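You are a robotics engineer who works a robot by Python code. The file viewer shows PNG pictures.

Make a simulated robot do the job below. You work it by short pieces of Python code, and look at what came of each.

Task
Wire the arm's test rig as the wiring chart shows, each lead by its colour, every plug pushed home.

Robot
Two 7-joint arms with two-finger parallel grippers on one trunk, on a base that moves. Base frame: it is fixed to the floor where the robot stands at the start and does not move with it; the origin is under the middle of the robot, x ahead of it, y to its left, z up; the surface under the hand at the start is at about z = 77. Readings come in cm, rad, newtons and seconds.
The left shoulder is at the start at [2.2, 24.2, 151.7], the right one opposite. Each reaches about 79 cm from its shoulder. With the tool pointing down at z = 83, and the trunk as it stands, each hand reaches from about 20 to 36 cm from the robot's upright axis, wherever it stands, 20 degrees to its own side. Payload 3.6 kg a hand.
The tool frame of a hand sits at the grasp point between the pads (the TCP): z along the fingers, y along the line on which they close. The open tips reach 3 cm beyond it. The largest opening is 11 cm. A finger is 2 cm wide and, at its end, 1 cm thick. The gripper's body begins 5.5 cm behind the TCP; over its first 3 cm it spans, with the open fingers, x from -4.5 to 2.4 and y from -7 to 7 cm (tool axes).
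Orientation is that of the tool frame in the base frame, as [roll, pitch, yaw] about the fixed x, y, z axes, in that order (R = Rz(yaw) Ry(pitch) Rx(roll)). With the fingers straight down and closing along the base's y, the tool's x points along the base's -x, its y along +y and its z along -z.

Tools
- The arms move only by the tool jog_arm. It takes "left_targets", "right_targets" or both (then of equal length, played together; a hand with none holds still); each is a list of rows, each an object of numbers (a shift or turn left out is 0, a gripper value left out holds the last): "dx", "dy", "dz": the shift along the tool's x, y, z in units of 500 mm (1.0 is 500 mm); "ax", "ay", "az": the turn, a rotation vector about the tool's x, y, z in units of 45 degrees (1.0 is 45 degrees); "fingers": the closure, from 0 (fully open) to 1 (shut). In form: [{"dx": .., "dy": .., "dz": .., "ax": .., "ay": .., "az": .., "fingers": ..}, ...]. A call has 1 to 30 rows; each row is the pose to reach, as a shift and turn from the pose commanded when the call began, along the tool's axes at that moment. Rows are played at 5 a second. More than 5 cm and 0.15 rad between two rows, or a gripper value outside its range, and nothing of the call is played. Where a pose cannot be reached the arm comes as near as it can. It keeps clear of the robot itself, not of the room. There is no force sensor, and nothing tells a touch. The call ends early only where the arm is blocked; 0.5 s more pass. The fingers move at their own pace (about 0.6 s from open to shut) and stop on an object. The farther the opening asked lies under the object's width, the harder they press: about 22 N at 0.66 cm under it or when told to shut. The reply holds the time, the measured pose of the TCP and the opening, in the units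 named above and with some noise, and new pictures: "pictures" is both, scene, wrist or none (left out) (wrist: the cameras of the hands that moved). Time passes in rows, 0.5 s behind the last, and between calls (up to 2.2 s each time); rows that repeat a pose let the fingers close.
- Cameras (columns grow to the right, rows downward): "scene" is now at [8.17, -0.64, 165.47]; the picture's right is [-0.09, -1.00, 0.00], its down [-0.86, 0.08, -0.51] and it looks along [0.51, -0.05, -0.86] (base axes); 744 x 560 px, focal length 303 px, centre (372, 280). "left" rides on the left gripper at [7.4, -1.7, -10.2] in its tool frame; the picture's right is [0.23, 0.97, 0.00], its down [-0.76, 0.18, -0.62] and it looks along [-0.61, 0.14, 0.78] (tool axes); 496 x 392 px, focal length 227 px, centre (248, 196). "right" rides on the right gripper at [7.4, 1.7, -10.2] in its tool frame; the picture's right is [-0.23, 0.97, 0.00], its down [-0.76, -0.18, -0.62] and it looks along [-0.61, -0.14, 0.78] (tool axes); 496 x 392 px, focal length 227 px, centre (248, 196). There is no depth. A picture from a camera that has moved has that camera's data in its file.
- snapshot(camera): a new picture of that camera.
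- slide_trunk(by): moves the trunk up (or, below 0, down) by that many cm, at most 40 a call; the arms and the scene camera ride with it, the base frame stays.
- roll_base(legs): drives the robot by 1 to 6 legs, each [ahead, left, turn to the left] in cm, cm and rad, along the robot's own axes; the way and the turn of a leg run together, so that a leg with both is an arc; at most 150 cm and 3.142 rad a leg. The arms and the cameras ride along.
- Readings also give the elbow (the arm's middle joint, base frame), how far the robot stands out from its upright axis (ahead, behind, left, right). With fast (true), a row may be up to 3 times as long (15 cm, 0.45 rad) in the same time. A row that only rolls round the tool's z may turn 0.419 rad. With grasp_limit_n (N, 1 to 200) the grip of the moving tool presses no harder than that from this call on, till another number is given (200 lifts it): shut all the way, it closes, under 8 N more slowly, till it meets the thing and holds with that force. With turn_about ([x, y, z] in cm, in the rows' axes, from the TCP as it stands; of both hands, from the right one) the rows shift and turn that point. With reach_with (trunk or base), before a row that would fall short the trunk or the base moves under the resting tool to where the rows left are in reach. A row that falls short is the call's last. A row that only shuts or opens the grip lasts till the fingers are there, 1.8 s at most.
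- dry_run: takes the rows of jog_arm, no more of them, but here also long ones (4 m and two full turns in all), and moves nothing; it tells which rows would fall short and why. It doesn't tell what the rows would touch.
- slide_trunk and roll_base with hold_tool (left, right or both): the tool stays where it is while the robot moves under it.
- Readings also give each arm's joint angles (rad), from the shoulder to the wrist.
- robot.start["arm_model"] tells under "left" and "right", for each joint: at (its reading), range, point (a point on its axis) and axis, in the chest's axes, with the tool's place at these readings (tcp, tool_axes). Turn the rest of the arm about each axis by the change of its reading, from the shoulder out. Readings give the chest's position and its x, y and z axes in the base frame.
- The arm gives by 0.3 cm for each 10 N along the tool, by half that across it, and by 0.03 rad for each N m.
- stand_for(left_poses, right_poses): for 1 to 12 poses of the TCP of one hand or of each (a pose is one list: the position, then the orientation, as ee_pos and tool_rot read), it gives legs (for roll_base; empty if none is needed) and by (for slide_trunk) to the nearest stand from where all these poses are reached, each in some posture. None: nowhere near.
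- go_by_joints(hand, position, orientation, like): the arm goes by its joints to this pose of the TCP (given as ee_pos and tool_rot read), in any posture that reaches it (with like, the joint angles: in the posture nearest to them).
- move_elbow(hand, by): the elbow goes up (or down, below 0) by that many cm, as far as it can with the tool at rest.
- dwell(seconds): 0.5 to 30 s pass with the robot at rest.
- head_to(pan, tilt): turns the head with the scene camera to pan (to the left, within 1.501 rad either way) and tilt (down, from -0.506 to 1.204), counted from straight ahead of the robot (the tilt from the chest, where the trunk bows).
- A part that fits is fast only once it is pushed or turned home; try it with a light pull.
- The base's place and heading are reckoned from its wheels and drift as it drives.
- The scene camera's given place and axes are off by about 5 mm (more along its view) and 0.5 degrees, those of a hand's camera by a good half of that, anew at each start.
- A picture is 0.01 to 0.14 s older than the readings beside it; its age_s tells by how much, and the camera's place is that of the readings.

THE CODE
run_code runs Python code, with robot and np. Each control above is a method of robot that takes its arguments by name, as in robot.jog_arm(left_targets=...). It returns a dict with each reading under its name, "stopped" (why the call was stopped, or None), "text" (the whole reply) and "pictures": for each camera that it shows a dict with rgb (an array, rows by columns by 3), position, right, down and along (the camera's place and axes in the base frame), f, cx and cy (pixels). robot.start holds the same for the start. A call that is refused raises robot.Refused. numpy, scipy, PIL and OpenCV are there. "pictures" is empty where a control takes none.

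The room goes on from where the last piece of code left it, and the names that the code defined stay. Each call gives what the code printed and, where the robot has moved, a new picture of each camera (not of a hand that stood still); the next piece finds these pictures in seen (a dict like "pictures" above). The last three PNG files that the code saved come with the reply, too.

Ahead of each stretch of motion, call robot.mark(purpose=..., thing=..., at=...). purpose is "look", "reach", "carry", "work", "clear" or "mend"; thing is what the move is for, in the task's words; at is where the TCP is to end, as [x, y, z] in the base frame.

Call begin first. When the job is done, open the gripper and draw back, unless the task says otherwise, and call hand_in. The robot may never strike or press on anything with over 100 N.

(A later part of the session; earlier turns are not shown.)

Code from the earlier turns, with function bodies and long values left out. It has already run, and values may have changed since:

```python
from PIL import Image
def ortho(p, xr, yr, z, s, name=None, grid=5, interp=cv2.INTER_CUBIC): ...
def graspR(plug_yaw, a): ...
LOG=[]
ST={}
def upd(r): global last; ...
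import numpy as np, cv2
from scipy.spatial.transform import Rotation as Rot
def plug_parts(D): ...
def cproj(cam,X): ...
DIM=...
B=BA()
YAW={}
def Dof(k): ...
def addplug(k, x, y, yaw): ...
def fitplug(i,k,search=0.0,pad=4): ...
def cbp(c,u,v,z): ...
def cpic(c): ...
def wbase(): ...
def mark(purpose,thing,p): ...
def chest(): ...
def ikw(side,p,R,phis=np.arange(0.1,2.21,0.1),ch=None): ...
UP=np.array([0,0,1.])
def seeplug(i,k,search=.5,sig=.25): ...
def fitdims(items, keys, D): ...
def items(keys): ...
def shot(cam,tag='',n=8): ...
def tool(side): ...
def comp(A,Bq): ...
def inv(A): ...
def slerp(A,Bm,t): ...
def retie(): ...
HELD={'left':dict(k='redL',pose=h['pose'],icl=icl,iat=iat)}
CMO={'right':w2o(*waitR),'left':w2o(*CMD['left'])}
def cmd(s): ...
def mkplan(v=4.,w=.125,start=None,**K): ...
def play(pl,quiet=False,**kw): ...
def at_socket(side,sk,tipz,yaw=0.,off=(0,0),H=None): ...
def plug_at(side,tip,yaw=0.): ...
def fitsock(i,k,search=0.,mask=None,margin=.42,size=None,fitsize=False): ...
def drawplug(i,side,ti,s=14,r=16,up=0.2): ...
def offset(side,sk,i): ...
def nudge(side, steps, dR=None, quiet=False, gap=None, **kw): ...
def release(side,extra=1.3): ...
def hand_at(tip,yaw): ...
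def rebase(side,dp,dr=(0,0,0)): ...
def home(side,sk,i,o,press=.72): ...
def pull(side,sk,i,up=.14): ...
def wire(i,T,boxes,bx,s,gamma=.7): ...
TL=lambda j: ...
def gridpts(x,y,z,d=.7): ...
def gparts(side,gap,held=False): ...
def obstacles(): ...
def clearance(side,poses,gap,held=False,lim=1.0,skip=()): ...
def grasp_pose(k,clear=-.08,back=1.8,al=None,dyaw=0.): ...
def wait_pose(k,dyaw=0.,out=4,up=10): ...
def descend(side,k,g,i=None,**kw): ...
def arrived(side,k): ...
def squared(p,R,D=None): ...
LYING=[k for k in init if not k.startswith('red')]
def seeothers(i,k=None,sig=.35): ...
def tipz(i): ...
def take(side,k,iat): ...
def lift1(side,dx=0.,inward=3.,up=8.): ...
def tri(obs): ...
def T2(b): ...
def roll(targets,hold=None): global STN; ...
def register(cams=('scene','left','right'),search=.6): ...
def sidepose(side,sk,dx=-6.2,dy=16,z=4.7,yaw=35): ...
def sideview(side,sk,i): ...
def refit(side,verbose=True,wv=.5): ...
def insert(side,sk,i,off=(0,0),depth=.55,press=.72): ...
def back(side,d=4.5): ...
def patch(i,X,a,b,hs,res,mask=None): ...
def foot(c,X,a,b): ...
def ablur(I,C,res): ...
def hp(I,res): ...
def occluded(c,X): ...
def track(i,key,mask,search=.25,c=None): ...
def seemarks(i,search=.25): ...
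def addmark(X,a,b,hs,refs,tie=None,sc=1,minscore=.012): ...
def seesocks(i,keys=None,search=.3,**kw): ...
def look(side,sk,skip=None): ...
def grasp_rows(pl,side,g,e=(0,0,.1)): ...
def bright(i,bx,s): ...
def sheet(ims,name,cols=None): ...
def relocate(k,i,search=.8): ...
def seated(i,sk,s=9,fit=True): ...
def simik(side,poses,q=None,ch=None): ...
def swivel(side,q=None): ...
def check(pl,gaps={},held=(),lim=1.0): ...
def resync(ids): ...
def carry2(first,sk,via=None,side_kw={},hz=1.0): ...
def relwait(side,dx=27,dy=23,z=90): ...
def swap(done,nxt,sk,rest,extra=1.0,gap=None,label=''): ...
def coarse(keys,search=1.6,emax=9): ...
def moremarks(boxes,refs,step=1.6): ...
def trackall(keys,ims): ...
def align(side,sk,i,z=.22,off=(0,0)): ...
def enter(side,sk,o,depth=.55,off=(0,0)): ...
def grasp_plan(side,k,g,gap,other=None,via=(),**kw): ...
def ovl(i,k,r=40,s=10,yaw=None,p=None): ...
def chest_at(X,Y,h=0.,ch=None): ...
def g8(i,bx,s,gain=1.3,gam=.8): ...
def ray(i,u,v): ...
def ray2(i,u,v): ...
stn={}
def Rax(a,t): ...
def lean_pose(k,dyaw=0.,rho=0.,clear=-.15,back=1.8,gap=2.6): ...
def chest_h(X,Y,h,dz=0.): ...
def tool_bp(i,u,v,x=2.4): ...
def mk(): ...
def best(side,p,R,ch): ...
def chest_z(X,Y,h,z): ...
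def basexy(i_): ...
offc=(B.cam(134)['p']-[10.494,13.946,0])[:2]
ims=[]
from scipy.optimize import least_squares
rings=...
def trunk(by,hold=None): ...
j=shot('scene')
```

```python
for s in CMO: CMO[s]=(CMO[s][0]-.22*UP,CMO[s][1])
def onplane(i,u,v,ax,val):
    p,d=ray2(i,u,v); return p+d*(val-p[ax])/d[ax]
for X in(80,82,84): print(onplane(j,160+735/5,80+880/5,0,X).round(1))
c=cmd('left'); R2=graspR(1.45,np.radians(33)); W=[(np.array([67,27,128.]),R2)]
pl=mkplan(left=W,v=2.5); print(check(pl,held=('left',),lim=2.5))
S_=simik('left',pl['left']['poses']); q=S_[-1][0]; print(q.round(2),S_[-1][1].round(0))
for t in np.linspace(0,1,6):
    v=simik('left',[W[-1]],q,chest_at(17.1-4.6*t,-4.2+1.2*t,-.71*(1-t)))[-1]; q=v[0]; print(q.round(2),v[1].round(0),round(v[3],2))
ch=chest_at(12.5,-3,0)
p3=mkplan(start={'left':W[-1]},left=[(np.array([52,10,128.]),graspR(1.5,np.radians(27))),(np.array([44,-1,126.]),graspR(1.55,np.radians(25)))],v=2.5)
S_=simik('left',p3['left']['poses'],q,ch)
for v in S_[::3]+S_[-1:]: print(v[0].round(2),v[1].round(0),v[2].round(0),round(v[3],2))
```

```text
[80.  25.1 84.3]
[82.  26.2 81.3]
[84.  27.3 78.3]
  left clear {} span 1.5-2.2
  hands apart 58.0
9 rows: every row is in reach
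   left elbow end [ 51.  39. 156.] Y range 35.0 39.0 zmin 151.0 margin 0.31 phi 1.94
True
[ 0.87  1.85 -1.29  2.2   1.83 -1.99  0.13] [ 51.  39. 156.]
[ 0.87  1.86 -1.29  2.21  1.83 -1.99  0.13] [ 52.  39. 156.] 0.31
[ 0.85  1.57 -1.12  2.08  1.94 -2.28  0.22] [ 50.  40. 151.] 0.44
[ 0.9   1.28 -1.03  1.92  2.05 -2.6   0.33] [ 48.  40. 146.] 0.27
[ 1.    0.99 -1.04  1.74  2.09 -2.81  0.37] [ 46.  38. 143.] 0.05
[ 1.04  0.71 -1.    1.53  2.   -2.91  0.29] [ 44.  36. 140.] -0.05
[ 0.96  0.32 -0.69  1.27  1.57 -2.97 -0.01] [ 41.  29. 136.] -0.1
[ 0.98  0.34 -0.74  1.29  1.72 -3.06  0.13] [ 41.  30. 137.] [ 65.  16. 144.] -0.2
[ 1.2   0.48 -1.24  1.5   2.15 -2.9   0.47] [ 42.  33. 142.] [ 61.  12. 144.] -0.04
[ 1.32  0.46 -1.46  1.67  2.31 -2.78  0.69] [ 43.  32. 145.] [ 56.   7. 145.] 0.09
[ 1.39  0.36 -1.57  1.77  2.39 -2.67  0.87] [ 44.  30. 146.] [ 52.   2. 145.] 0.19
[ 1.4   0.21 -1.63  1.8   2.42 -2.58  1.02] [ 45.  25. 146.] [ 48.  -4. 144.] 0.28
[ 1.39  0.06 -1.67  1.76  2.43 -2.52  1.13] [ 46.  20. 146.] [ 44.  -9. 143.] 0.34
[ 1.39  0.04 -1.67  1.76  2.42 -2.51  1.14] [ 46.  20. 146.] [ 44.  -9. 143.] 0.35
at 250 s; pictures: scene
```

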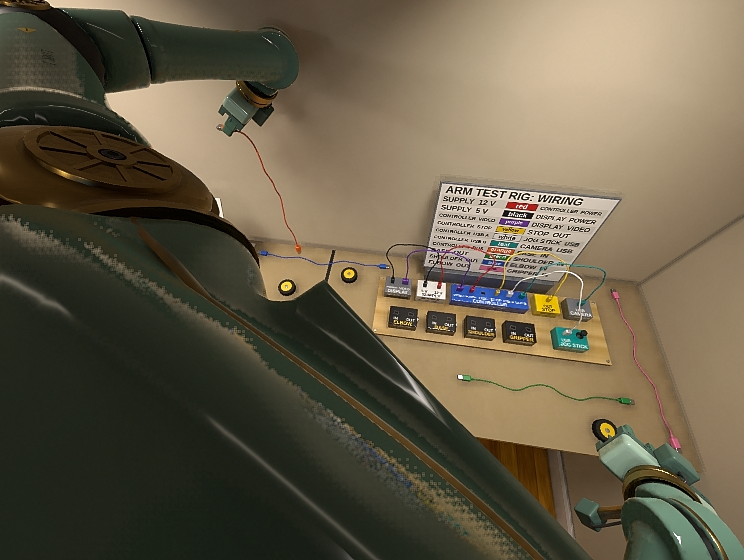

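```python
def trial(P_,hd,al,show=False):
    W=[(np.array(P_,float),graspR(hd,np.radians(al)))]
    pl=mkplan(left=W,v=2.5); S_=simik('left',pl['left']['poses']); q=S_[-1][0]; m1=min(v[3] for v in S_); m2=9
    for t in np.linspace(0,1,12):
        v=simik('left',[W[-1]],q,chest_at(17.1-4.6*t,-4.2+1.2*t,-.71*(1-t)))[-1]; q=v[0]; m2=min(m2,v[3])
    p3=mkplan(start={'left':W[-1]},left=[(np.array([52,11,129.]),graspR(hd*.5+.7,np.radians(27))),(np.array([44,-1,125.]),graspR(1.45,np.radians(25)))],v=2.5)
    S_=simik('left',p3['left']['poses'],q,chest_at(12.5,-3,0)); print(P_,hd,al,round(m1,2),round(m2,2),round(min(v[3] for v in S_),2),q.round(2)); return pl
for P_ in[(67,27,130),(69,29,130),(66,32,130)]:
    for hd in(.7,.9,1.1):
        for al in(25,35): trial(P_,hd,al)
```

```text
(67, 27, 130) 0.7 25 0.15 0.15 0.4 [ 1.17  0.72 -1.12  1.59  1.54 -2.08 -1.03]
(67, 27, 130) 0.7 35 0.06 0.06 0.31 [ 1.13  0.72 -1.14  1.69  1.35 -2.09 -0.95]
(67, 27, 130) 0.9 25 0.18 0.17 0.36 [ 1.17  0.66 -1.11  1.53  1.59 -2.22 -0.78]
(67, 27, 130) 0.9 35 0.1 0.1 0.25 [ 1.13  0.65 -1.12  1.6   1.43 -2.28 -0.7 ]
(67, 27, 130) 1.1 25 0.22 0.21 0.3 [ 1.17  0.6  -1.08  1.45  1.66 -2.37 -0.53]
(67, 27, 130) 1.1 35 0.16 0.16 0.15 [ 1.12  0.57 -1.07  1.5   1.53 -2.49 -0.44]
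(69, 29, 130) 0.7 25 0.24 0.24 0.41 [ 1.19  0.71 -1.12  1.48  1.5  -2.   -1.15]
(69, 29, 130) 0.7 35 0.15 0.15 0.32 [ 1.15  0.72 -1.14  1.59  1.3  -1.99 -1.08]
(69, 29, 130) 0.9 25 0.27 0.27 0.37 [ 1.2   0.65 -1.1   1.41  1.53 -2.13 -0.91]
(69, 29, 130) 0.9 35 0.19 0.19 0.27 [ 1.16  0.65 -1.13  1.5   1.36 -2.16 -0.84]
(69, 29, 130) 1.1 25 0.31 0.31 0.32 [ 1.2   0.59 -1.09  1.33  1.58 -2.26 -0.68]
(69, 29, 130) 1.1 35 0.25 0.25 0.19 [ 1.16  0.57 -1.1   1.4   1.44 -2.33 -0.6 ]
(66, 32, 130) 0.7 25 0.19 0.19 0.41 [ 1.15  0.84 -1.1   1.62  1.53 -2.   -1.14]
(66, 32, 130) 0.7 35 0.1 0.1 0.33 [ 1.11  0.86 -1.12  1.73  1.33 -1.98 -1.06]
(66, 32, 130) 0.9 25 0.21 0.21 0.37 [ 1.16  0.79 -1.09  1.57  1.57 -2.14 -0.89]
(66, 32, 130) 0.9 35 0.13 0.12 0.28 [ 1.12  0.79 -1.12  1.66  1.4  -2.17 -0.81]
(66, 32, 130) 1.1 25 0.24 0.24 0.33 [ 1.16  0.73 -1.08  1.5   1.63 -2.28 -0.64]
(66, 32, 130) 1.1 35 0.17 0.17 0.22 [ 1.12  0.71 -1.09  1.57  1.5  -2.36 -0.55]
at 250 s; pictures: none, as the robot has not moved
```

```python
pl=trial((69,28,129),1.1,25); assert check(pl,held=('left',))
mark('carry','orange lead',[69,28,129]); play(pl)
r=roll([(12.5,-3,0)],hold='left')
r=upd(robot.head_to(pan=-.09,tilt=1.03))
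for s in CMO: p,R=tool(s); print(s,p.round(2),(p-cmd(s)[0]).round(2),np.round(ST[s+'_joint angles'],2))
```

```text
(69, 28, 129) 1.1 25 0.31 0.31 0.33 [ 1.2   0.58 -1.11  1.33  1.56 -2.24 -0.67]
  left clear {} span 1.2-2.2
  hands apart 61.5
9 rows: every row is in reach
   left elbow end [ 48.  40. 158.] Y range 35.0 40.0 zmin 151.0 margin 0.31 phi 1.97
left at [ 68.93  28.04 129.08] err [-0.07  0.04  0.08] [0.005 0.003 0.004] gap 1.39 q [ 0.96  2.   -1.36  2.2   1.66 -1.64 -0.48] elb [ 47.  40. 158.] t 253.2
legs [[-4.83, -0.45, 0.71]] base [12.575 -3.353  0.016] t 259.8
right [ 50.32 -22.36 113.55] [-0.4  -0.01  0.03] [-0.26  0.14 -0.25  2.16  0.2  -1.33  0.7 ]
left [ 68.71  28.57 129.07] [-0.29  0.57  0.07] [ 1.2   0.58 -1.12  1.33  1.57 -2.23 -0.68]
at 261 s; pictures: scene, right, left
```

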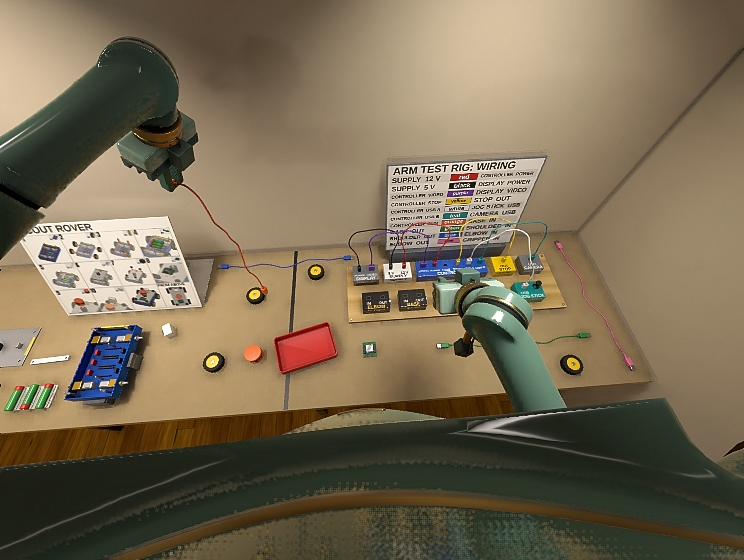

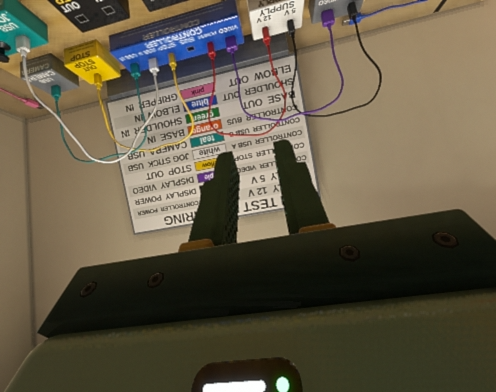

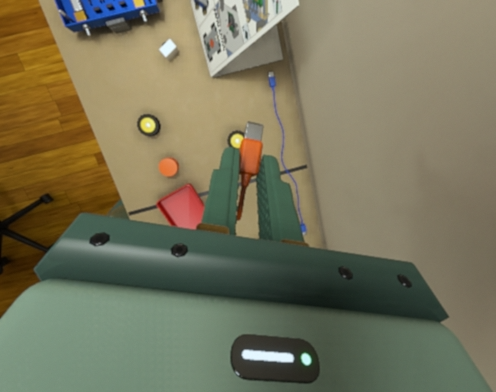

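```python
B['blueL']
j,out=coarse(['greenR','pinkR','pinkL','greenL'],search=1.6)
for f in out:
    if f['e']<8: B.obs[(j,f['k'])]=(*f['uv'],.4)
for k_ in('orangeR','blueL','blueR'):
    if k_ in LYING: LYING.remove(k_)
B.solve(it=4,cov=False,verbose=False)
ids=register(('left','right','scene'),.5); resync(ids[:2])
for X in(63,65,67): print(onplane(ids[2],266.5,294,0,X).round(1))
print('chair',cbp(B.cam(ids[0]),48,198,3).round(0),cbp(B.cam(ids[0]),48,255,3).round(0))
wR=relwait('right',30,29,114)
pl=mkplan(left=[(np.array([53,11,128.]),graspR(1.3,np.radians(25))),(np.array([43.5,-3,125.5]),graspR(1.5,np.radians(25)))],right=[wR],gr=3.0,v=2.6)
print(check(pl,held=('left',),lim=2.5))
Image.fromarray(cv2.resize(B.cam(ids[2])['rgb'].astype(np.uint8)[240:320,220:320],None,fx=10,fy=10,interpolation=cv2.INTER_CUBIC)).save('a.png')
```

```text
greenR [-0.29 -0.05] -0.02 3.9 [ 46 115  53]
pinkR [-0.33 -0.07] 0.01 4.1 [222 132 153]
pinkL [-0.31 -0.26] 0.01 3.3 [189  99 118]
greenL [-0.09 -0.65] -0.0 13.5 [ 95 157  97]
st [-0.515 -0.451  0.164] [0.081 0.102 0.001] base [12.644 -3.4    0.019] [(170, 0, np.float64(0.0)), (171, 18, np.float64(0.08)), (172, 5, np.float64(0.06))]
[63.  22.  92.6]
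[65.  23.3 89.1]
[67.  24.6 85.5]
chair [-42.  26.   3.] [-58.  -8.   3.]
  left clear {} span 1.5-2.2
  right clear {} span 0.9-2.0
  hands apart 8.3
18 rows: every row is in reach
   left elbow end [ 45.  17. 148.] Y range 17.0 36.0 zmin 143.0 margin 0.35 phi 1.63
   right elbow end [ 21. -46. 127.] Y range -46.0 -31.0 zmin 121.0 margin 0.18 phi 0.82
True
at 261 s; pictures: scene, a.png
```

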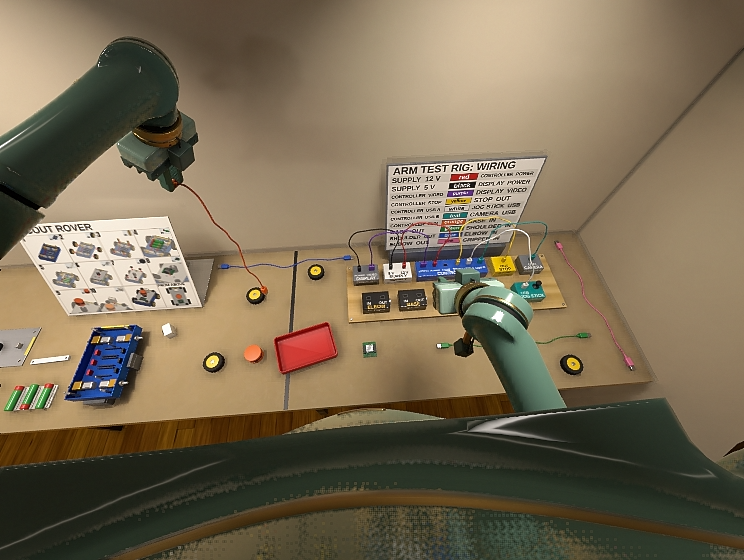

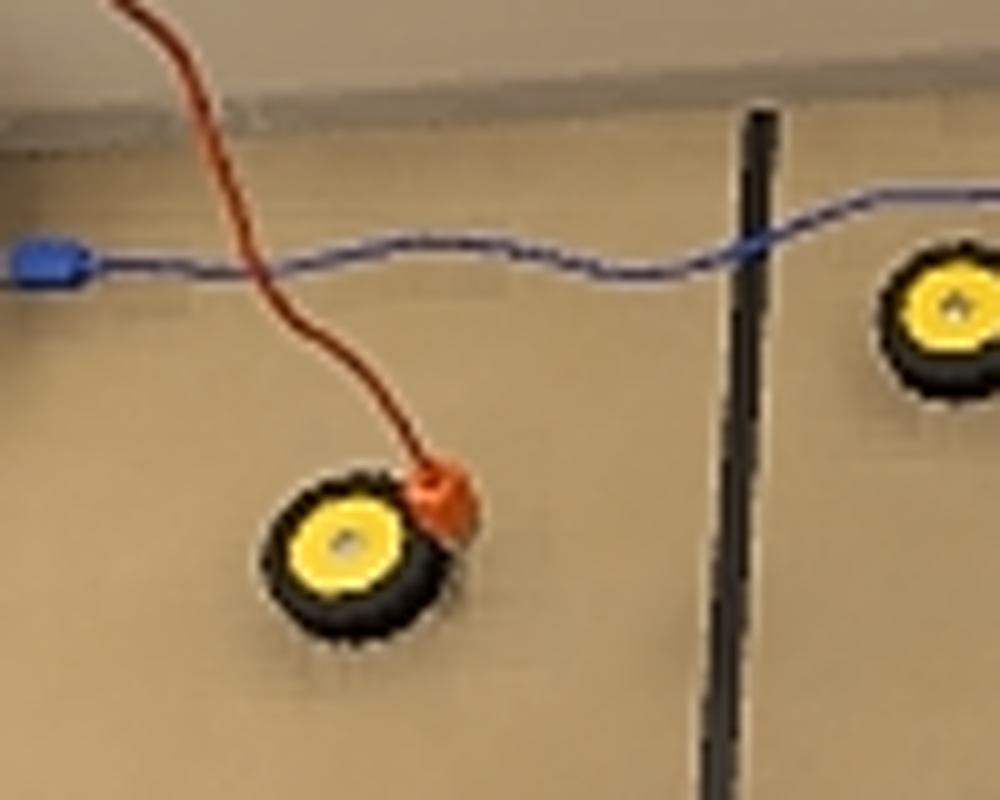

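```python
b=wbase(); chl=chest_z(b[0],b[1],b[2],129.75); chh=chest()
for X in(42,45):
  for Y in(-8,-11,-14):
    print(X,Y,[best('right',[X,Y+2,79.7],graspR(-1.57+dy,np.radians(45)),chl) for dy in(0,.15,.3)],'| left',[best('left',[X+.5,Y+3,z],graspR(hd,np.radians(al)),chh) for z,hd,al in((120,1.5,25),(120,1.5,15),(120,1.2,20))])
```

```text
42 -8 ['0.8-1.3(0.19@0.9)', '0.3-1.4(0.21@1.0)', '0.2-1.5(0.25@1.0)'] | left ['1.3-2.0(0.31@1.4)', '1.1-2.2(0.42@1.3)', '1.2-2.1(0.38@1.3)']
42 -11 ['1.0-1.8(0.29@1.2)', '0.1-1.8(0.31@1.2)', '0.1-1.8(0.32@1.2)'] | left ['1.3-1.7(0.22@1.3)', '1.1-2.1(0.32@1.2)', '1.2-1.9(0.28@1.2)']
42 -14 ['1.1-2.0(0.38@1.3)', '0.1-1.9(0.38@1.4)', '0.1-1.9(0.39@1.4)'] | left ['-', '1.0-1.8(0.22@1.2)', '1.1-1.5(0.19@1.2)']
45 -8 ['-', '0.6-1.3(0.18@0.9)', '0.3-1.5(0.22@0.9)'] | left ['1.3-2.1(0.31@1.4)', '1.1-2.2(0.42@1.3)', '1.2-2.2(0.38@1.3)']
45 -11 ['0.2-1.8(0.27@1.0)', '0.1-1.8(0.29@1.1)', '0.1-1.8(0.33@1.1)'] | left ['1.2-1.7(0.21@1.3)', '1.0-2.1(0.32@1.3)', '1.1-2.0(0.28@1.2)']
45 -14 ['0.1-2.0(0.36@1.3)', '0.1-2.0(0.38@1.3)', '0.1-2.0(0.41@1.3)'] | left ['-', '1.0-1.8(0.22@1.2)', '1.1-1.6(0.18@1.2)']
at 261 s; pictures: none, as the robot has not moved
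```

```python
wR=relwait('right',31,33,114)
pl=mkplan(left=[(np.array([54,10,128.]),graspR(1.3,np.radians(21))),(np.array([44.5,-9.5,123.]),graspR(1.48,np.radians(17)))],right=[wR],gr=3.0,v=2.6)
assert check(pl,held=('left',),lim=2.5)
mark('carry','orange lead',[44.5,-9.5,123]); play(pl)
j=shot('scene',n=1); ir=shot('right',n=1)
```

```text
left clear {} span 1.2-1.7
  right clear {} span 0.8-2.0
  hands apart 7.5
20 rows: every row is in reach
   left elbow end [ 44.  14. 143.] Y range 14.0 36.0 zmin 143.0 margin 0.25 phi 1.42
   right elbow end [ 20. -48. 129.] Y range -48.0 -31.0 zmin 121.0 margin 0.31 phi 0.95
left at [ 44.46  -9.53 122.72] err [-0.04 -0.03 -0.28] [ 0.003  0.002 -0.001] gap 1.39 q [ 1.31 -0.15 -1.66  1.51  2.13 -2.27  0.82] elb [ 44.  14. 144.] t 266.5
right at [ 43.46 -36.35 114.16] err [-0.18  0.05  0.16] [ 0.004  0.002 -0.003] gap 2.98 q [ 0.09  0.78 -0.43  2.12  1.52 -2.49  0.05] elb [ 20. -48. 129.] t 266.5
at 267 s; pictures: scene, right, left
```

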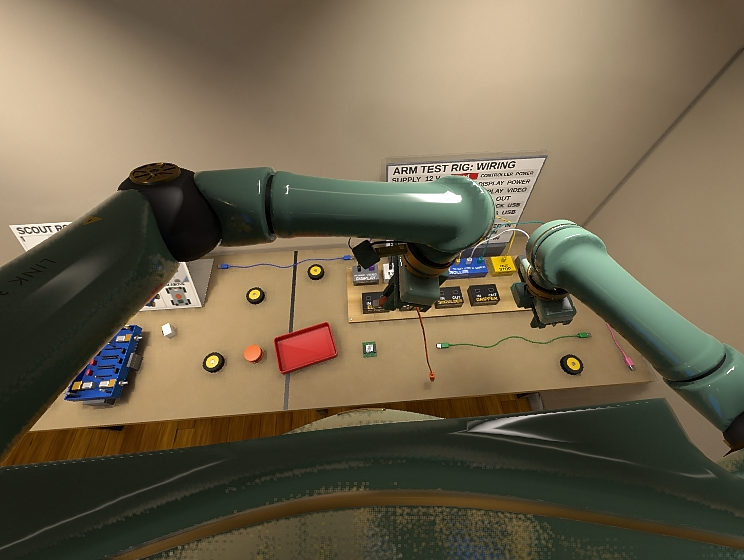

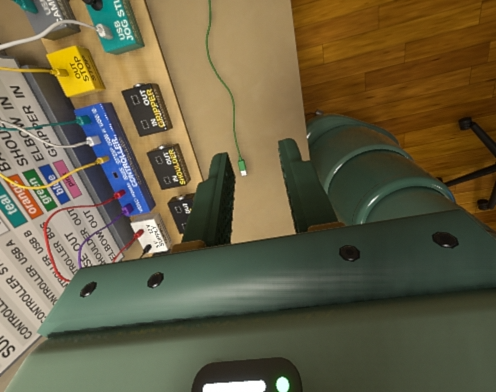

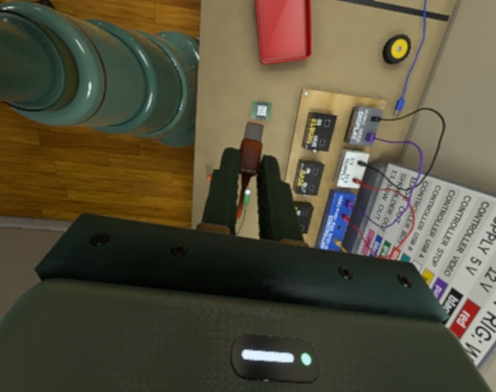

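```python
def blob(rgb,bx,test):
    s=rgb[bx[1]:bx[3],bx[0]:bx[2]].astype(float); m=test(s).astype(np.uint8); m2=cv2.erode(m,np.ones((3,3),np.uint8))
    if m2.sum()==0: m2=m
    ys,xs=np.nonzero(m2); return np.array([xs.mean()+bx[0]+.5,ys.mean()+bx[1]+.5]) if len(xs) else None
org=lambda s:(s[...,0]>1.7*s[...,1])&(s[...,0]>90)
for n in range(12):
    r=robot.snapshot(camera='scene'); uv=blob(r['pictures']['scene']['rgb'],(385,345,470,405),org)
    print(r.get('time'),None if uv is None else (uv.round(1),cbp(B.cam(j),*uv,83).round(1)))
```

```text
None (array([413.8, 367.8]), array([ 42.3, -16.8,  83. ]))
None (array([413. , 368.5]), array([ 42.1, -16.5,  83. ]))
None (array([412.5, 368.5]), array([ 42.1, -16.4,  83. ]))
None (array([412.5, 368. ]), array([ 42.3, -16.4,  83. ]))
None (array([412.4, 367.7]), array([ 42.3, -16.4,  83. ]))
None (array([411.5, 369.5]), array([ 41.9, -16.1,  83. ]))
None (array([411.5, 367.5]), array([ 42.4, -16.1,  83. ]))
None (array([411.2, 365.2]), array([ 43. , -16.1,  83. ]))
None (array([410.7, 366.3]), array([ 42.8, -16. ,  83. ]))
None (array([410.3, 366.6]), array([ 42.7, -15.9,  83. ]))
None (array([410., 366.]), array([ 42.8, -15.8,  83. ]))
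None (array([409.5, 364.5]), array([ 43.3, -15.7,  83. ]))
at 271 s; pictures: none, as the robot has not moved
```

```python
G_=lambda p,hd,al:(np.array(p,float),graspR(hd,np.radians(al)))
W=[G_((44.7,-8.7,119.5),1.5,17),G_((44.5,-3.5,116.5),1.53,22),G_((44,3.5,111.5),1.55,28),G_((43.3,11,104),1.57,36),G_((42.5,20.5,93),1.57,45)]
pl=mkplan(left=W,v=2.3); assert check(pl,held=('left',),lim=2.5)
mark('carry','orange lead',W[-1][0]); play(pl)
j=shot('scene'); ortho(cpic(B.cam(j)),(33,60),(-32,12),77.6,36,'a.png')
```

```text
left clear {} span 0.1-2.0
  hands apart 7.0
21 rows: every row is in reach
   left elbow end [ 35.  24. 128.] Y range 14.0 26.0 zmin 128.0 margin 0.25 phi 1.59
left at [42.46 20.56 92.79] err [-0.04  0.06 -0.21] [ 0.003  0.001 -0.004] gap 1.39 q [ 0.74  0.19 -1.99  1.02  1.32 -1.85  0.38] elb [ 35.  24. 128.] t 276.2
at 276 s; pictures: scene, left, a.png
```

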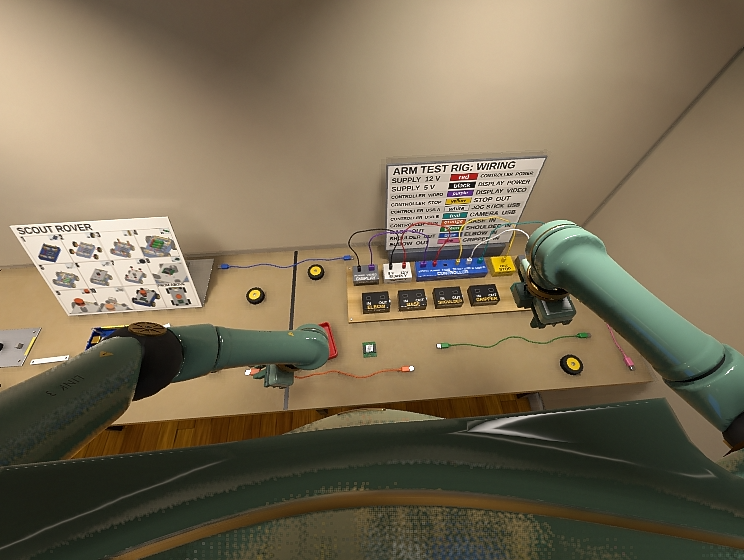

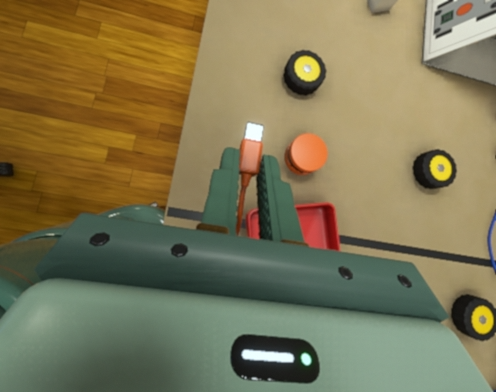

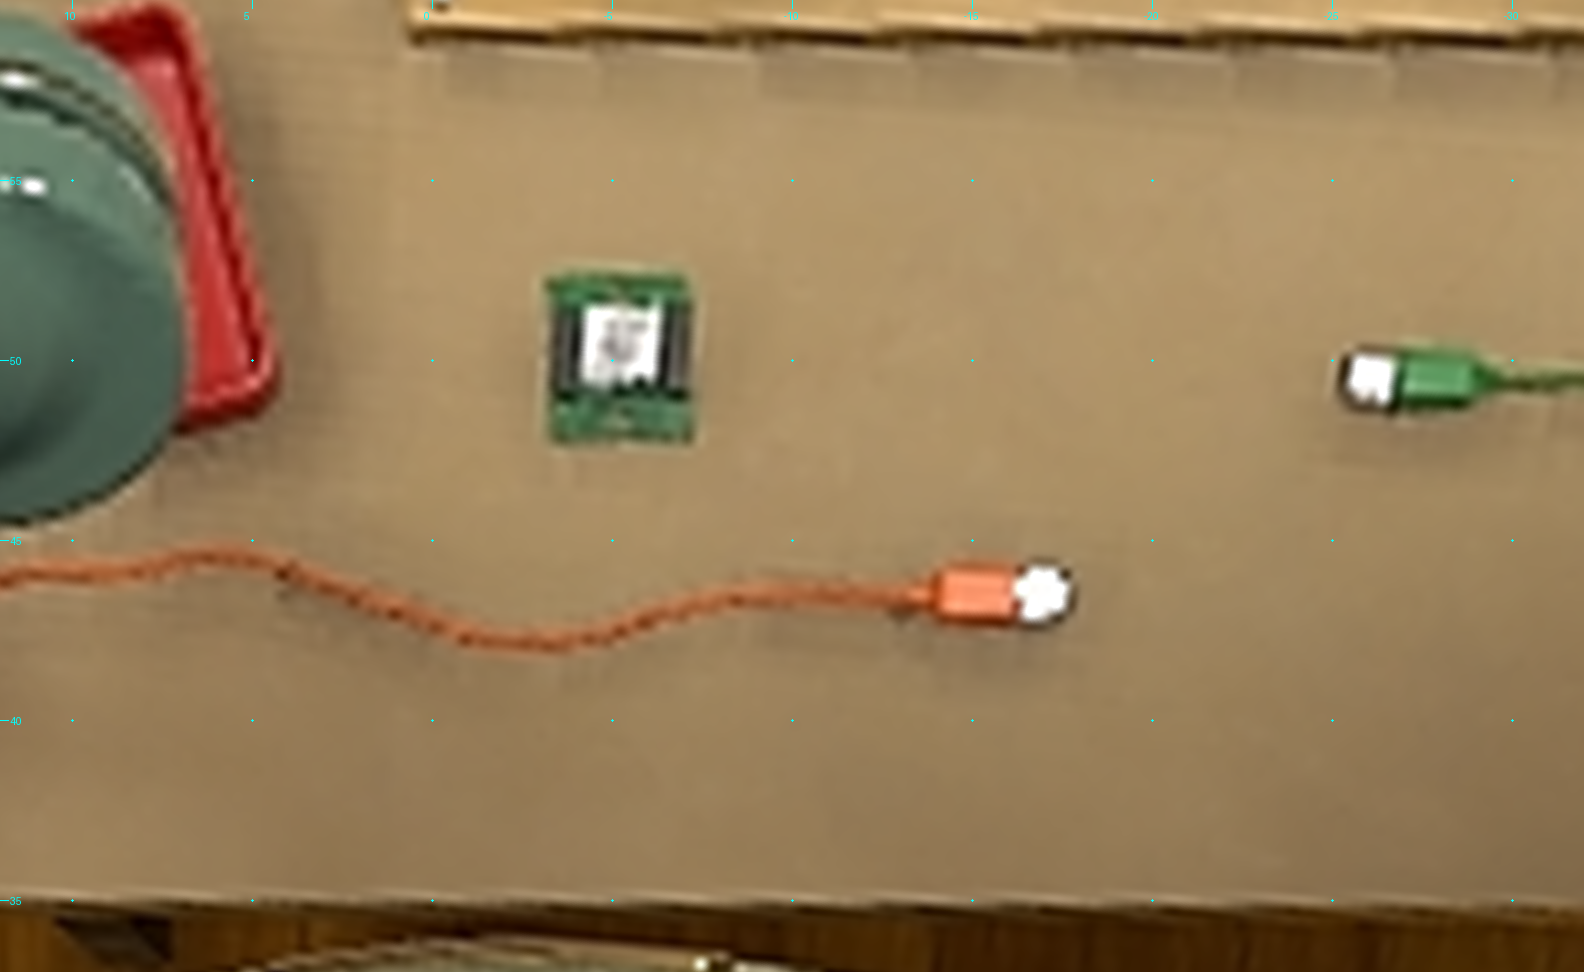

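```python
addplug('orangeR2',43.5,-16.25,-1.57); retie(); k='orangeR2'
if k not in LYING: LYING.append(k)
f=seeplug(j,k,.5,sig=.4); YAW[k]=f['x'][2]; B.solve(it=3,cov=False,verbose=False); print(B[k])
mark('reach','orange lead, second plug',grasp_pose(k)[0])
r=trunk(-22,hold='left')
ids=register(('left','right','scene'),.4); seeplug(ids[2],k,.4,sig=.3); seeothers(ids[1]); B.solve(it=3,cov=False,verbose=False); resync(ids[:2])
gR=grasp_pose(k,clear=-.17,back=1.75); pre=(gR[0]+2*UP,gR[1]); c=cmd('right')
pl=mkplan(right=[(gR[0]+[0,-4,7.5],slerp(c[1],gR[1],.85)),pre],v=3.5)
print(check(pl,held=('left',),lim=2.))
```

```text
175 orangeR2 fit-pred [-0.1  -0.03] yaw -1.562 e 5.7
[ 43.401 -15.133  77.585]
right [ 43.52 -36.19  92.18] err [-0.13  0.21  0.29] [ 0.005  0.    -0.004] [ 0.47  1.1  -0.94  2.19  1.49 -2.07  0.12]
left [42.52 20.56 92.84] err [ 0.02  0.06 -0.16] [-0.     0.001 -0.003] [ 1.35  0.45 -2.1   2.    2.08 -2.44  1.1 ]
dz -22.11 [ 15.1  -3.3 129.8] 279.9
st [-0.564 -0.504  0.165] [0.058 0.073 0.001] base [12.596 -3.445  0.02 ] [(176, 0, np.float64(0.0)), (177, 20, np.float64(0.04)), (178, 9, np.float64(0.04))]
178 orangeR2 fit-pred [-0.03  0.1 ] yaw -1.57 e 5.3
  right clear {('fing', 'table'): (1.86, 9)} span 1.3-2.0
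  hands apart 1.1
10 rows: every row is in reach
   right elbow end [ 37. -26. 105.] Y range -53.0 -26.0 zmin 105.0 margin -0.0 phi 1.07
True
at 280 s; pictures: scene, right
```

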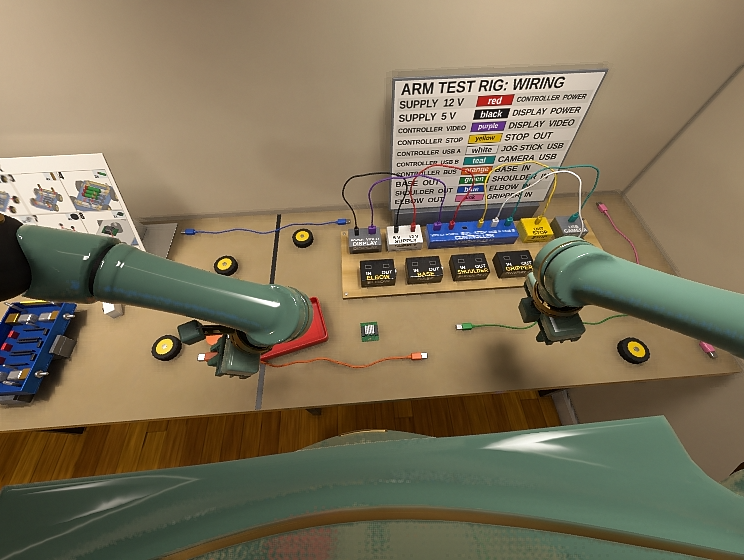

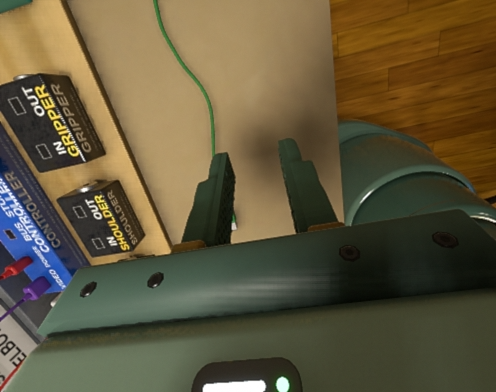

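```python
wl=G_((42.8,21.3,90.5),1.5,24)
pl=mkplan(right=[(gR[0]+[0,-4,7.5],slerp(c[1],gR[1],.85)),pre],left=[wl],v=3.5)
assert check(pl,held=('left',),lim=2.)
mark('reach','orange lead, second plug',gR[0]); play(pl)
ir=shot('right'); f=fitplug(ir,k,.8); print(f['x'],B[k],YAW[k],f['e']); ovl(ir,k,45,10,yaw=f['x'][2],p=np.r_[f['x'][:2],B[k][2]]).save('a.png')
```

```text
left clear {} span 1.2-2.0
  right clear {('fing', 'table'): (1.86, 9)} span 1.3-2.0
  hands apart 6.4
10 rows: every row is in reach
   left elbow end [ 37.  41. 117.] Y range 33.0 41.0 zmin 117.0 margin 0.39 phi 1.55
   right elbow end [ 37. -26. 105.] Y range -53.0 -26.0 zmin 105.0 margin -0.0 phi 1.07
left at [42.75 21.45 90.49] err [-0.05  0.15 -0.01] [ 0.003 -0.001  0.005] gap 1.39 q [ 1.11  0.77 -1.78  2.13  1.6  -2.15  0.59] elb [ 37.  41. 117.] t 282.3
right at [ 43.11 -13.12  81.9 ] err [-0.22 -0.08  0.18] [-0.002  0.     0.001] gap 2.98 q [ 0.96  0.02 -1.94  1.32  1.9  -2.46  0.97] elb [ 41. -25. 109.] t 282.3
[ 43.382 -15.126  -1.581] [ 43.34  -15.062  77.584] -1.5624395264243478 8.971103732056633
at 282 s; pictures: scene, right, left, a.png
```

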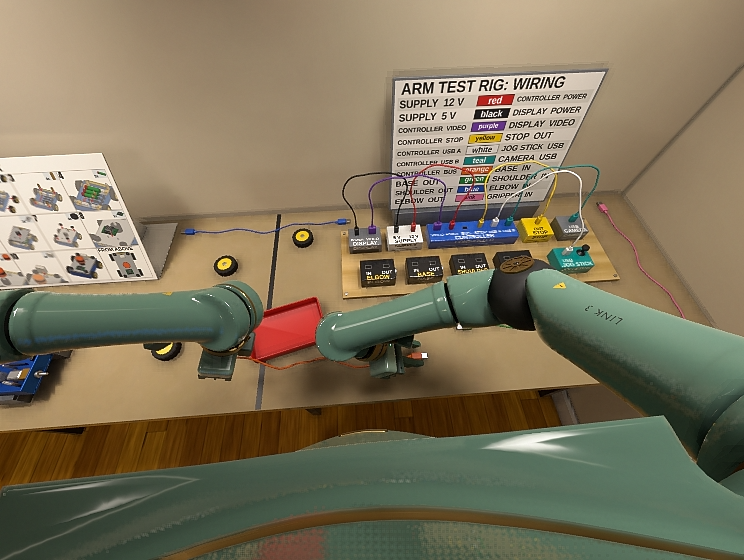

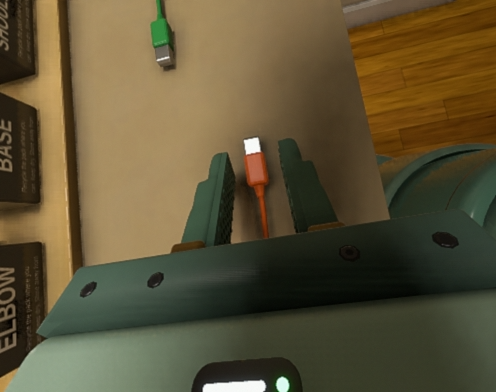

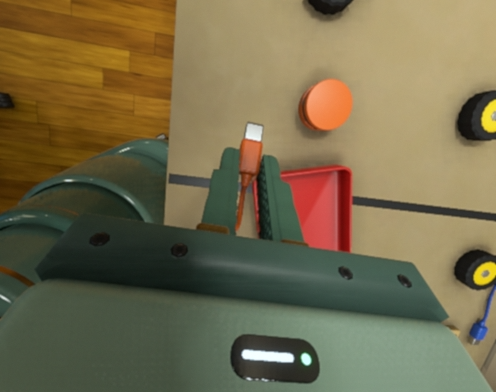

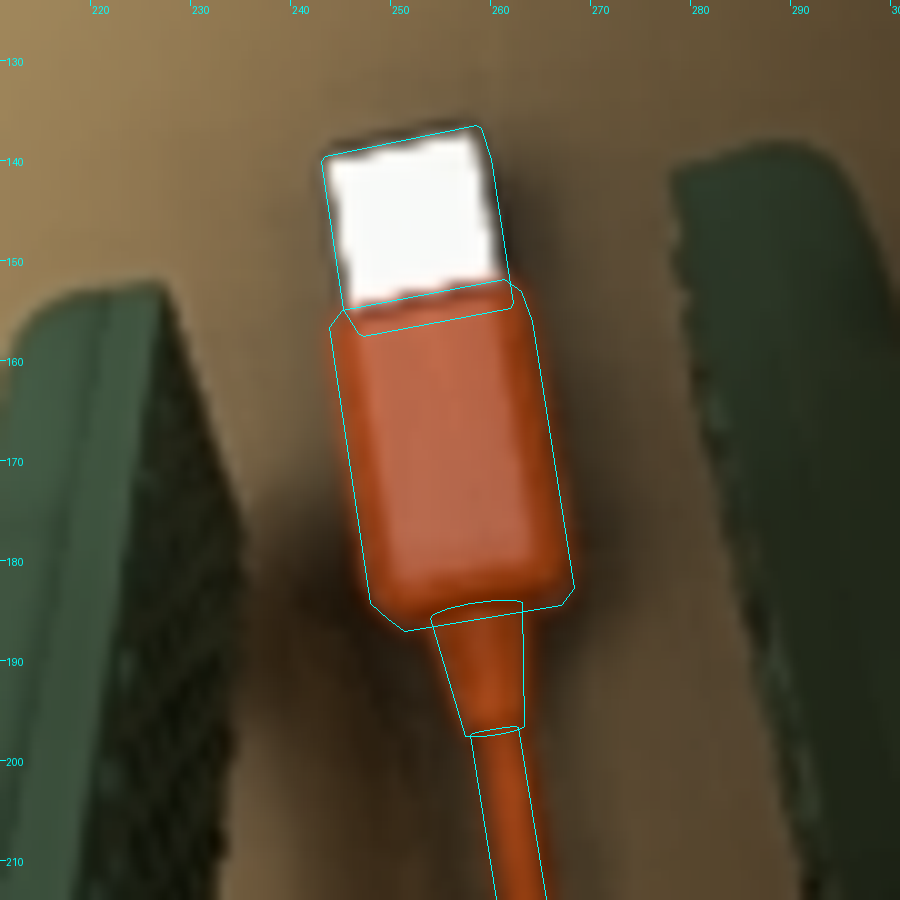

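```python
f=seeplug(ir,k,.3,sig=.2); YAW[k]=f['x'][2]; seeothers(ir,k); seesocks(ir); B.solve(it=3,cov=False,verbose=False)
gR=grasp_pose(k,clear=-.17,back=1.75); iat=descend('right',k,gR,ir)
im=take('right',k,iat); icl=HELD['right']['icl']
sheet([drawplug(icl,'right',icl,10,40,-.6),g8(ir,(140,10,190,80),12,1.5)],'a.png')
```

```text
179 orangeR2 fit-pred [ 0.04 -0.06] yaw -1.581 e 9.0
180 orangeR2 fit-pred [ 0.03 -0.02] yaw -1.577 e 7.6
tip over table -0.023 true-cmd [-0.23  0.13  0.33] plug in tool [ 0.75 -0.06  3.96]
right gap 1.38 t 283.7
right orangeR2 tipz -0.023 -0.027 fit [ 0.037 -0.012  0.002] e 7.3 y 0.012 skew -0.002 depth -2.276 axial 3.41
at 284 s; pictures: scene, right, a.png
```

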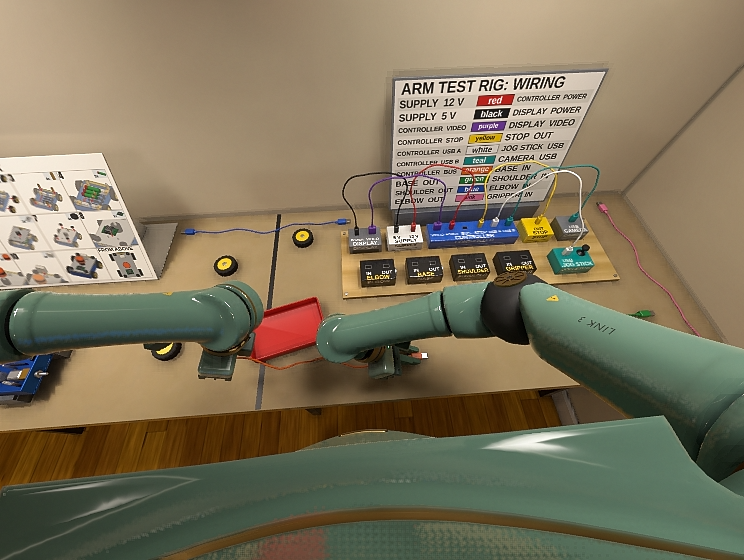

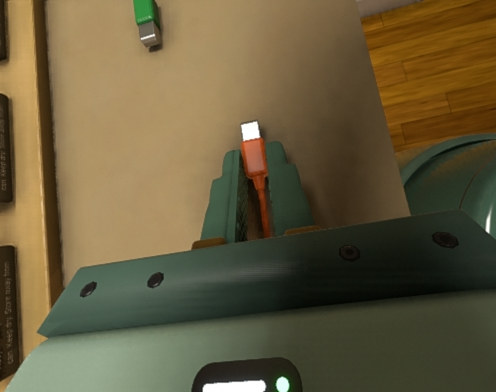

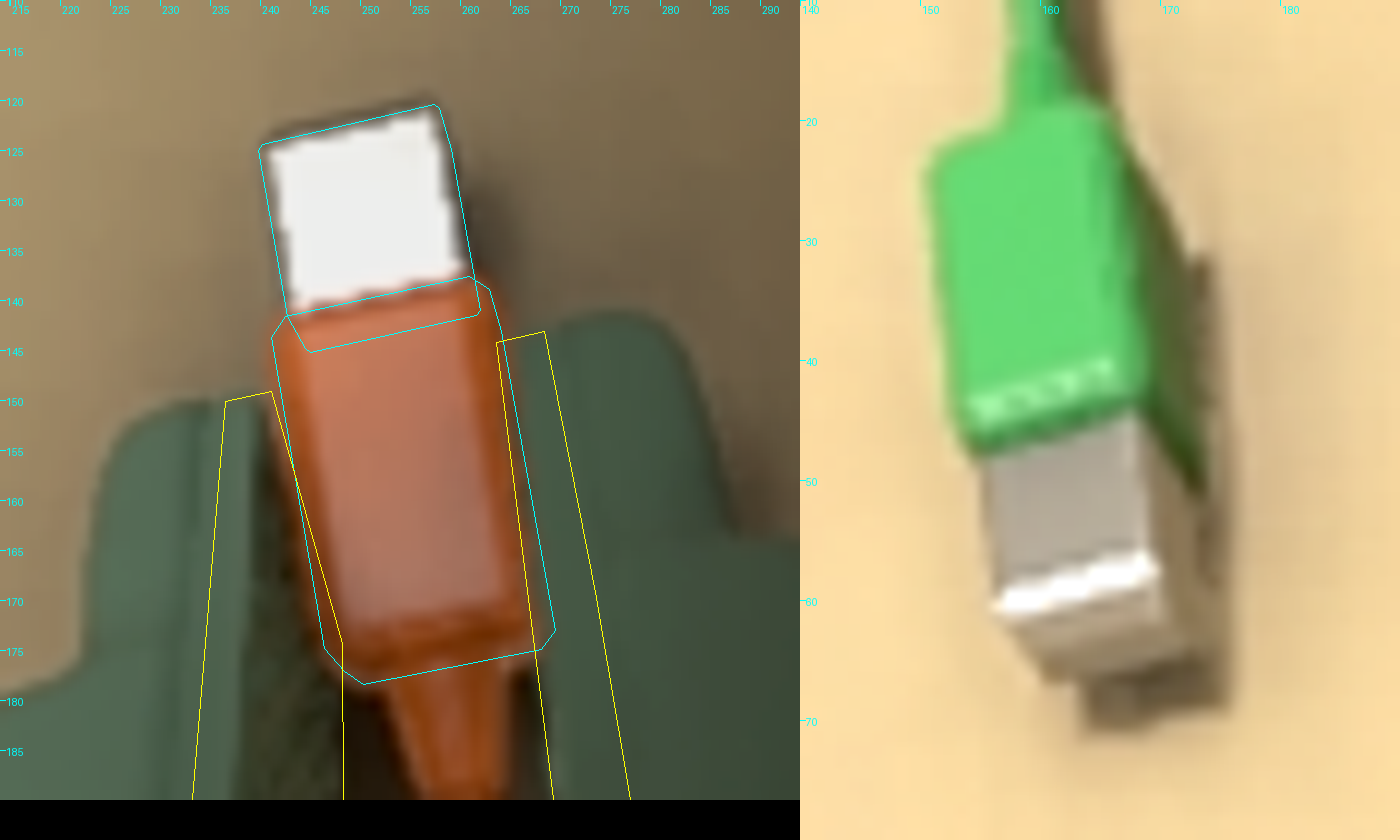

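```python
ks=[(179,'greenL'),(56,'greenL'),(177,'greenL'),(161,'blueL'),(162,'blueL'),(179,'orangeR2'),(162,'orangeL')]
for kk in ([ks[0]],ks[:2],ks):
    try: print(fitdims(items(kk),['T','nt','nl'] if len(kk)<3 else ['L','W','T','nt','nl','nw'],dict(DIM['bus'])))
    except Exception as e: print(e)
f=fitplug(179,'greenL'); 
def ovl2(i,k,f,r=35,s=14,D=None):
    c=B.cam(i); D=D or Dof(k); u,v=f['uv'].astype(int); v=max(v,r); bx=(u-r,v-r,u+r,v+r); im=np.array(g8(i,bx,s,1.3))
    from scipy.spatial import ConvexHull
    for V,_ in plug_parts(D)[2:]:
        cv2.polylines(im,[cv2.convexHull(np.round((cproj(c,V@f['pose'][1].T+f['pose'][0])-bx[:2])*s-.5).astype(np.int32))],True,(0,0,255),1)
    for z in(1,):
        V=np.array([[0,-1,z],[1,-1,z],[1,1,z],[0,1,z]])*[D['nl'],D['nw']/2,D['nt']/2]
        cv2.polylines(im,[np.round((cproj(c,V@f['pose'][1].T+f['pose'][0])-bx[:2])*s-.5).astype(np.int32)],True,(255,0,0),1)
    return Image.fromarray(im)
ovl2(179,'greenL',f).save('a.png')
```

```text
({'T': np.float64(1.246), 'nt': np.float64(0.928), 'nl': np.float64(1.415)}, np.float64(7.229369715060018))
({'T': np.float64(0.946), 'nt': np.float64(0.799), 'nl': np.float64(1.44)}, np.float64(9.131286991074925))
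({'L': np.float64(2.262), 'W': np.float64(1.333), 'T': np.float64(1.072), 'nt': np.float64(0.785), 'nl': np.float64(1.2), 'nw': np.float64(1.184)}, np.float64(8.327017814352121))
at 284 s; pictures: a.png
```

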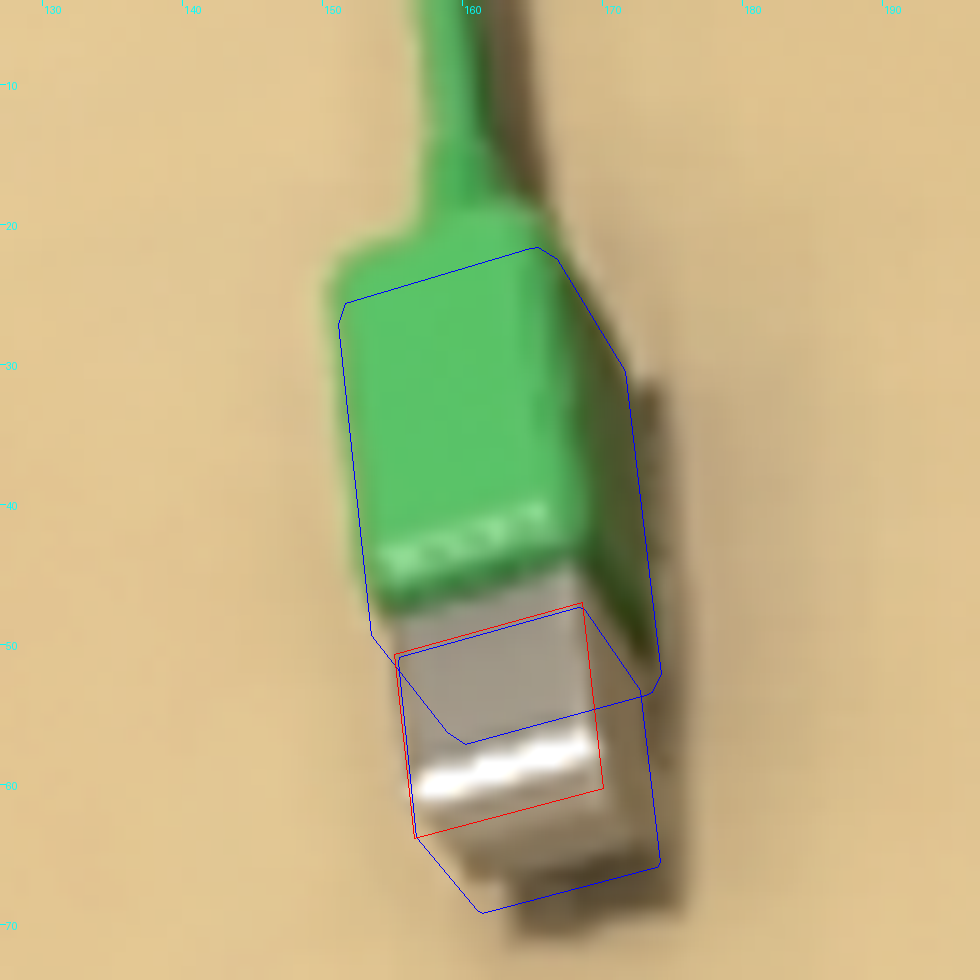

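```python
def elb(side,p,R,ch):
    s=[a for a in ikw(side,np.array(p,float),R,ch=ch) if a[1]>.2]
    return ' '.join(f'{a[0]:.1f}:{a[3][1]:.0f}({a[1]:.2f})' for a in s[::4]) or '-'
for X,Y in[(17,-29),(17,-31.3),(17,-33.5)]:
    ch=chest_at(X,Y,0); print(X,Y)
    print('  C_BUS',elb('right',*at_socket('right','C_BUS',-1.9),ch)); print('  B_IN',best('left',*at_socket('left','B_IN',-1.9),ch))
    print('  greenR',elb('right',*grasp_pose('greenR'),ch)); print('  greenL',best('left',*grasp_pose('greenL'),ch))
    print('  H_IN',elb('right',*at_socket('right','H_IN',-1.9),ch)); print('  B_OUT',best('left',*at_socket('left','B_OUT',-1.9),ch))
b=wbase(); cR=cmd('right'); cL=cmd('left')
tl=plug_at('left',(b[0]+43,b[1]+19,89),-np.radians(25)); tr=plug_at('right',(b[0]+45,b[1]-6,89),np.radians(5))
pl=mkplan(right=[(cR[0]+[0,.2,3],cR[1]),(cR[0]+[3,1,9],slerp(cR[1],tr[1],.35)),tr],left=[tl],dl=3)
print(check(pl,held=('left','right')),len(pl['left']['poses']))
print([round(float(np.linalg.norm(comp(a,HELD['left']['pose'])[0]-comp(c,HELD['right']['pose'])[0])),1) for a,c in zip(pl['left']['poses'],pl['right']['poses'])])
```

```text
17 -29
  C_BUS 0.1:-47(0.24) 0.5:-51(0.40) 0.9:-54(0.51) 1.3:-55(0.55) 1.7:-54(0.51) 2.1:-51(0.27)
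  B_IN 0.1-2.1(0.79@0.8)
  greenR 0.1:-55(0.47) 0.5:-63(0.74) 0.9:-69(0.64) 1.3:-73(0.66) 1.7:-73(0.82) 2.1:-71(0.34)
  greenL -
  H_IN 0.1:-49(0.32) 0.5:-53(0.48) 0.9:-55(0.57) 1.3:-56(0.57) 1.7:-53(0.48)
  B_OUT 0.1-2.1(0.80@1.2)
17 -31.3
  C_BUS 0.1:-48(0.20) 0.5:-52(0.35) 0.9:-54(0.44) 1.3:-55(0.47) 1.7:-54(0.43) 2.1:-51(0.26)
  B_IN 0.1-2.1(0.76@0.6)
  greenR 0.1:-57(0.47) 0.5:-65(0.69) 0.9:-71(0.56) 1.3:-74(0.60) 1.7:-74(0.78) 2.1:-72(0.30)
  greenL -
  H_IN 0.1:-49(0.27) 0.5:-53(0.42) 0.9:-56(0.50) 1.3:-56(0.49) 1.7:-53(0.41)
  B_OUT 0.1-2.1(0.83@1.0)
17 -33.5
  C_BUS 0.3:-50(0.23) 0.7:-53(0.34) 1.1:-55(0.40) 1.5:-54(0.39) 1.9:-53(0.32)
  B_IN 0.1-2.1(0.74@0.5)
  greenR 0.1:-59(0.47) 0.5:-67(0.62) 0.9:-72(0.49) 1.3:-75(0.55) 1.7:-75(0.73) 2.1:-72(0.27)
  greenL 0.6-1.3(0.18@1.0)
  H_IN 0.1:-50(0.23) 0.5:-54(0.36) 0.9:-56(0.43) 1.3:-55(0.42) 1.7:-53(0.34)
  B_OUT 0.1-2.1(0.79@0.7)
  left clear {} span 0.1-2.0
  right clear {('fing', 'table'): (0.59, 0), ('plug', 'table'): (0.59, 0)} span 0.1-2.1
  hands apart 5.9
20 rows: every row is in reach
   left elbow end [ 27.  46. 114.] Y range 41.0 47.0 zmin 114.0 margin 0.32 phi 1.43
   right elbow end [ 38. -39. 110.] Y range -40.0 -24.0 zmin 108.0 margin 0.4 phi 1.2
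True 20
[41.4, 40.7, 40.3, 39.7, 38.8, 37.8, 36.8, 35.7, 34.6, 33.5, 32.5, 31.4, 30.4, 29.4, 28.4, 27.5, 26.6, 25.7, 25.2, 25.1]
at 284 s; pictures: scene
```

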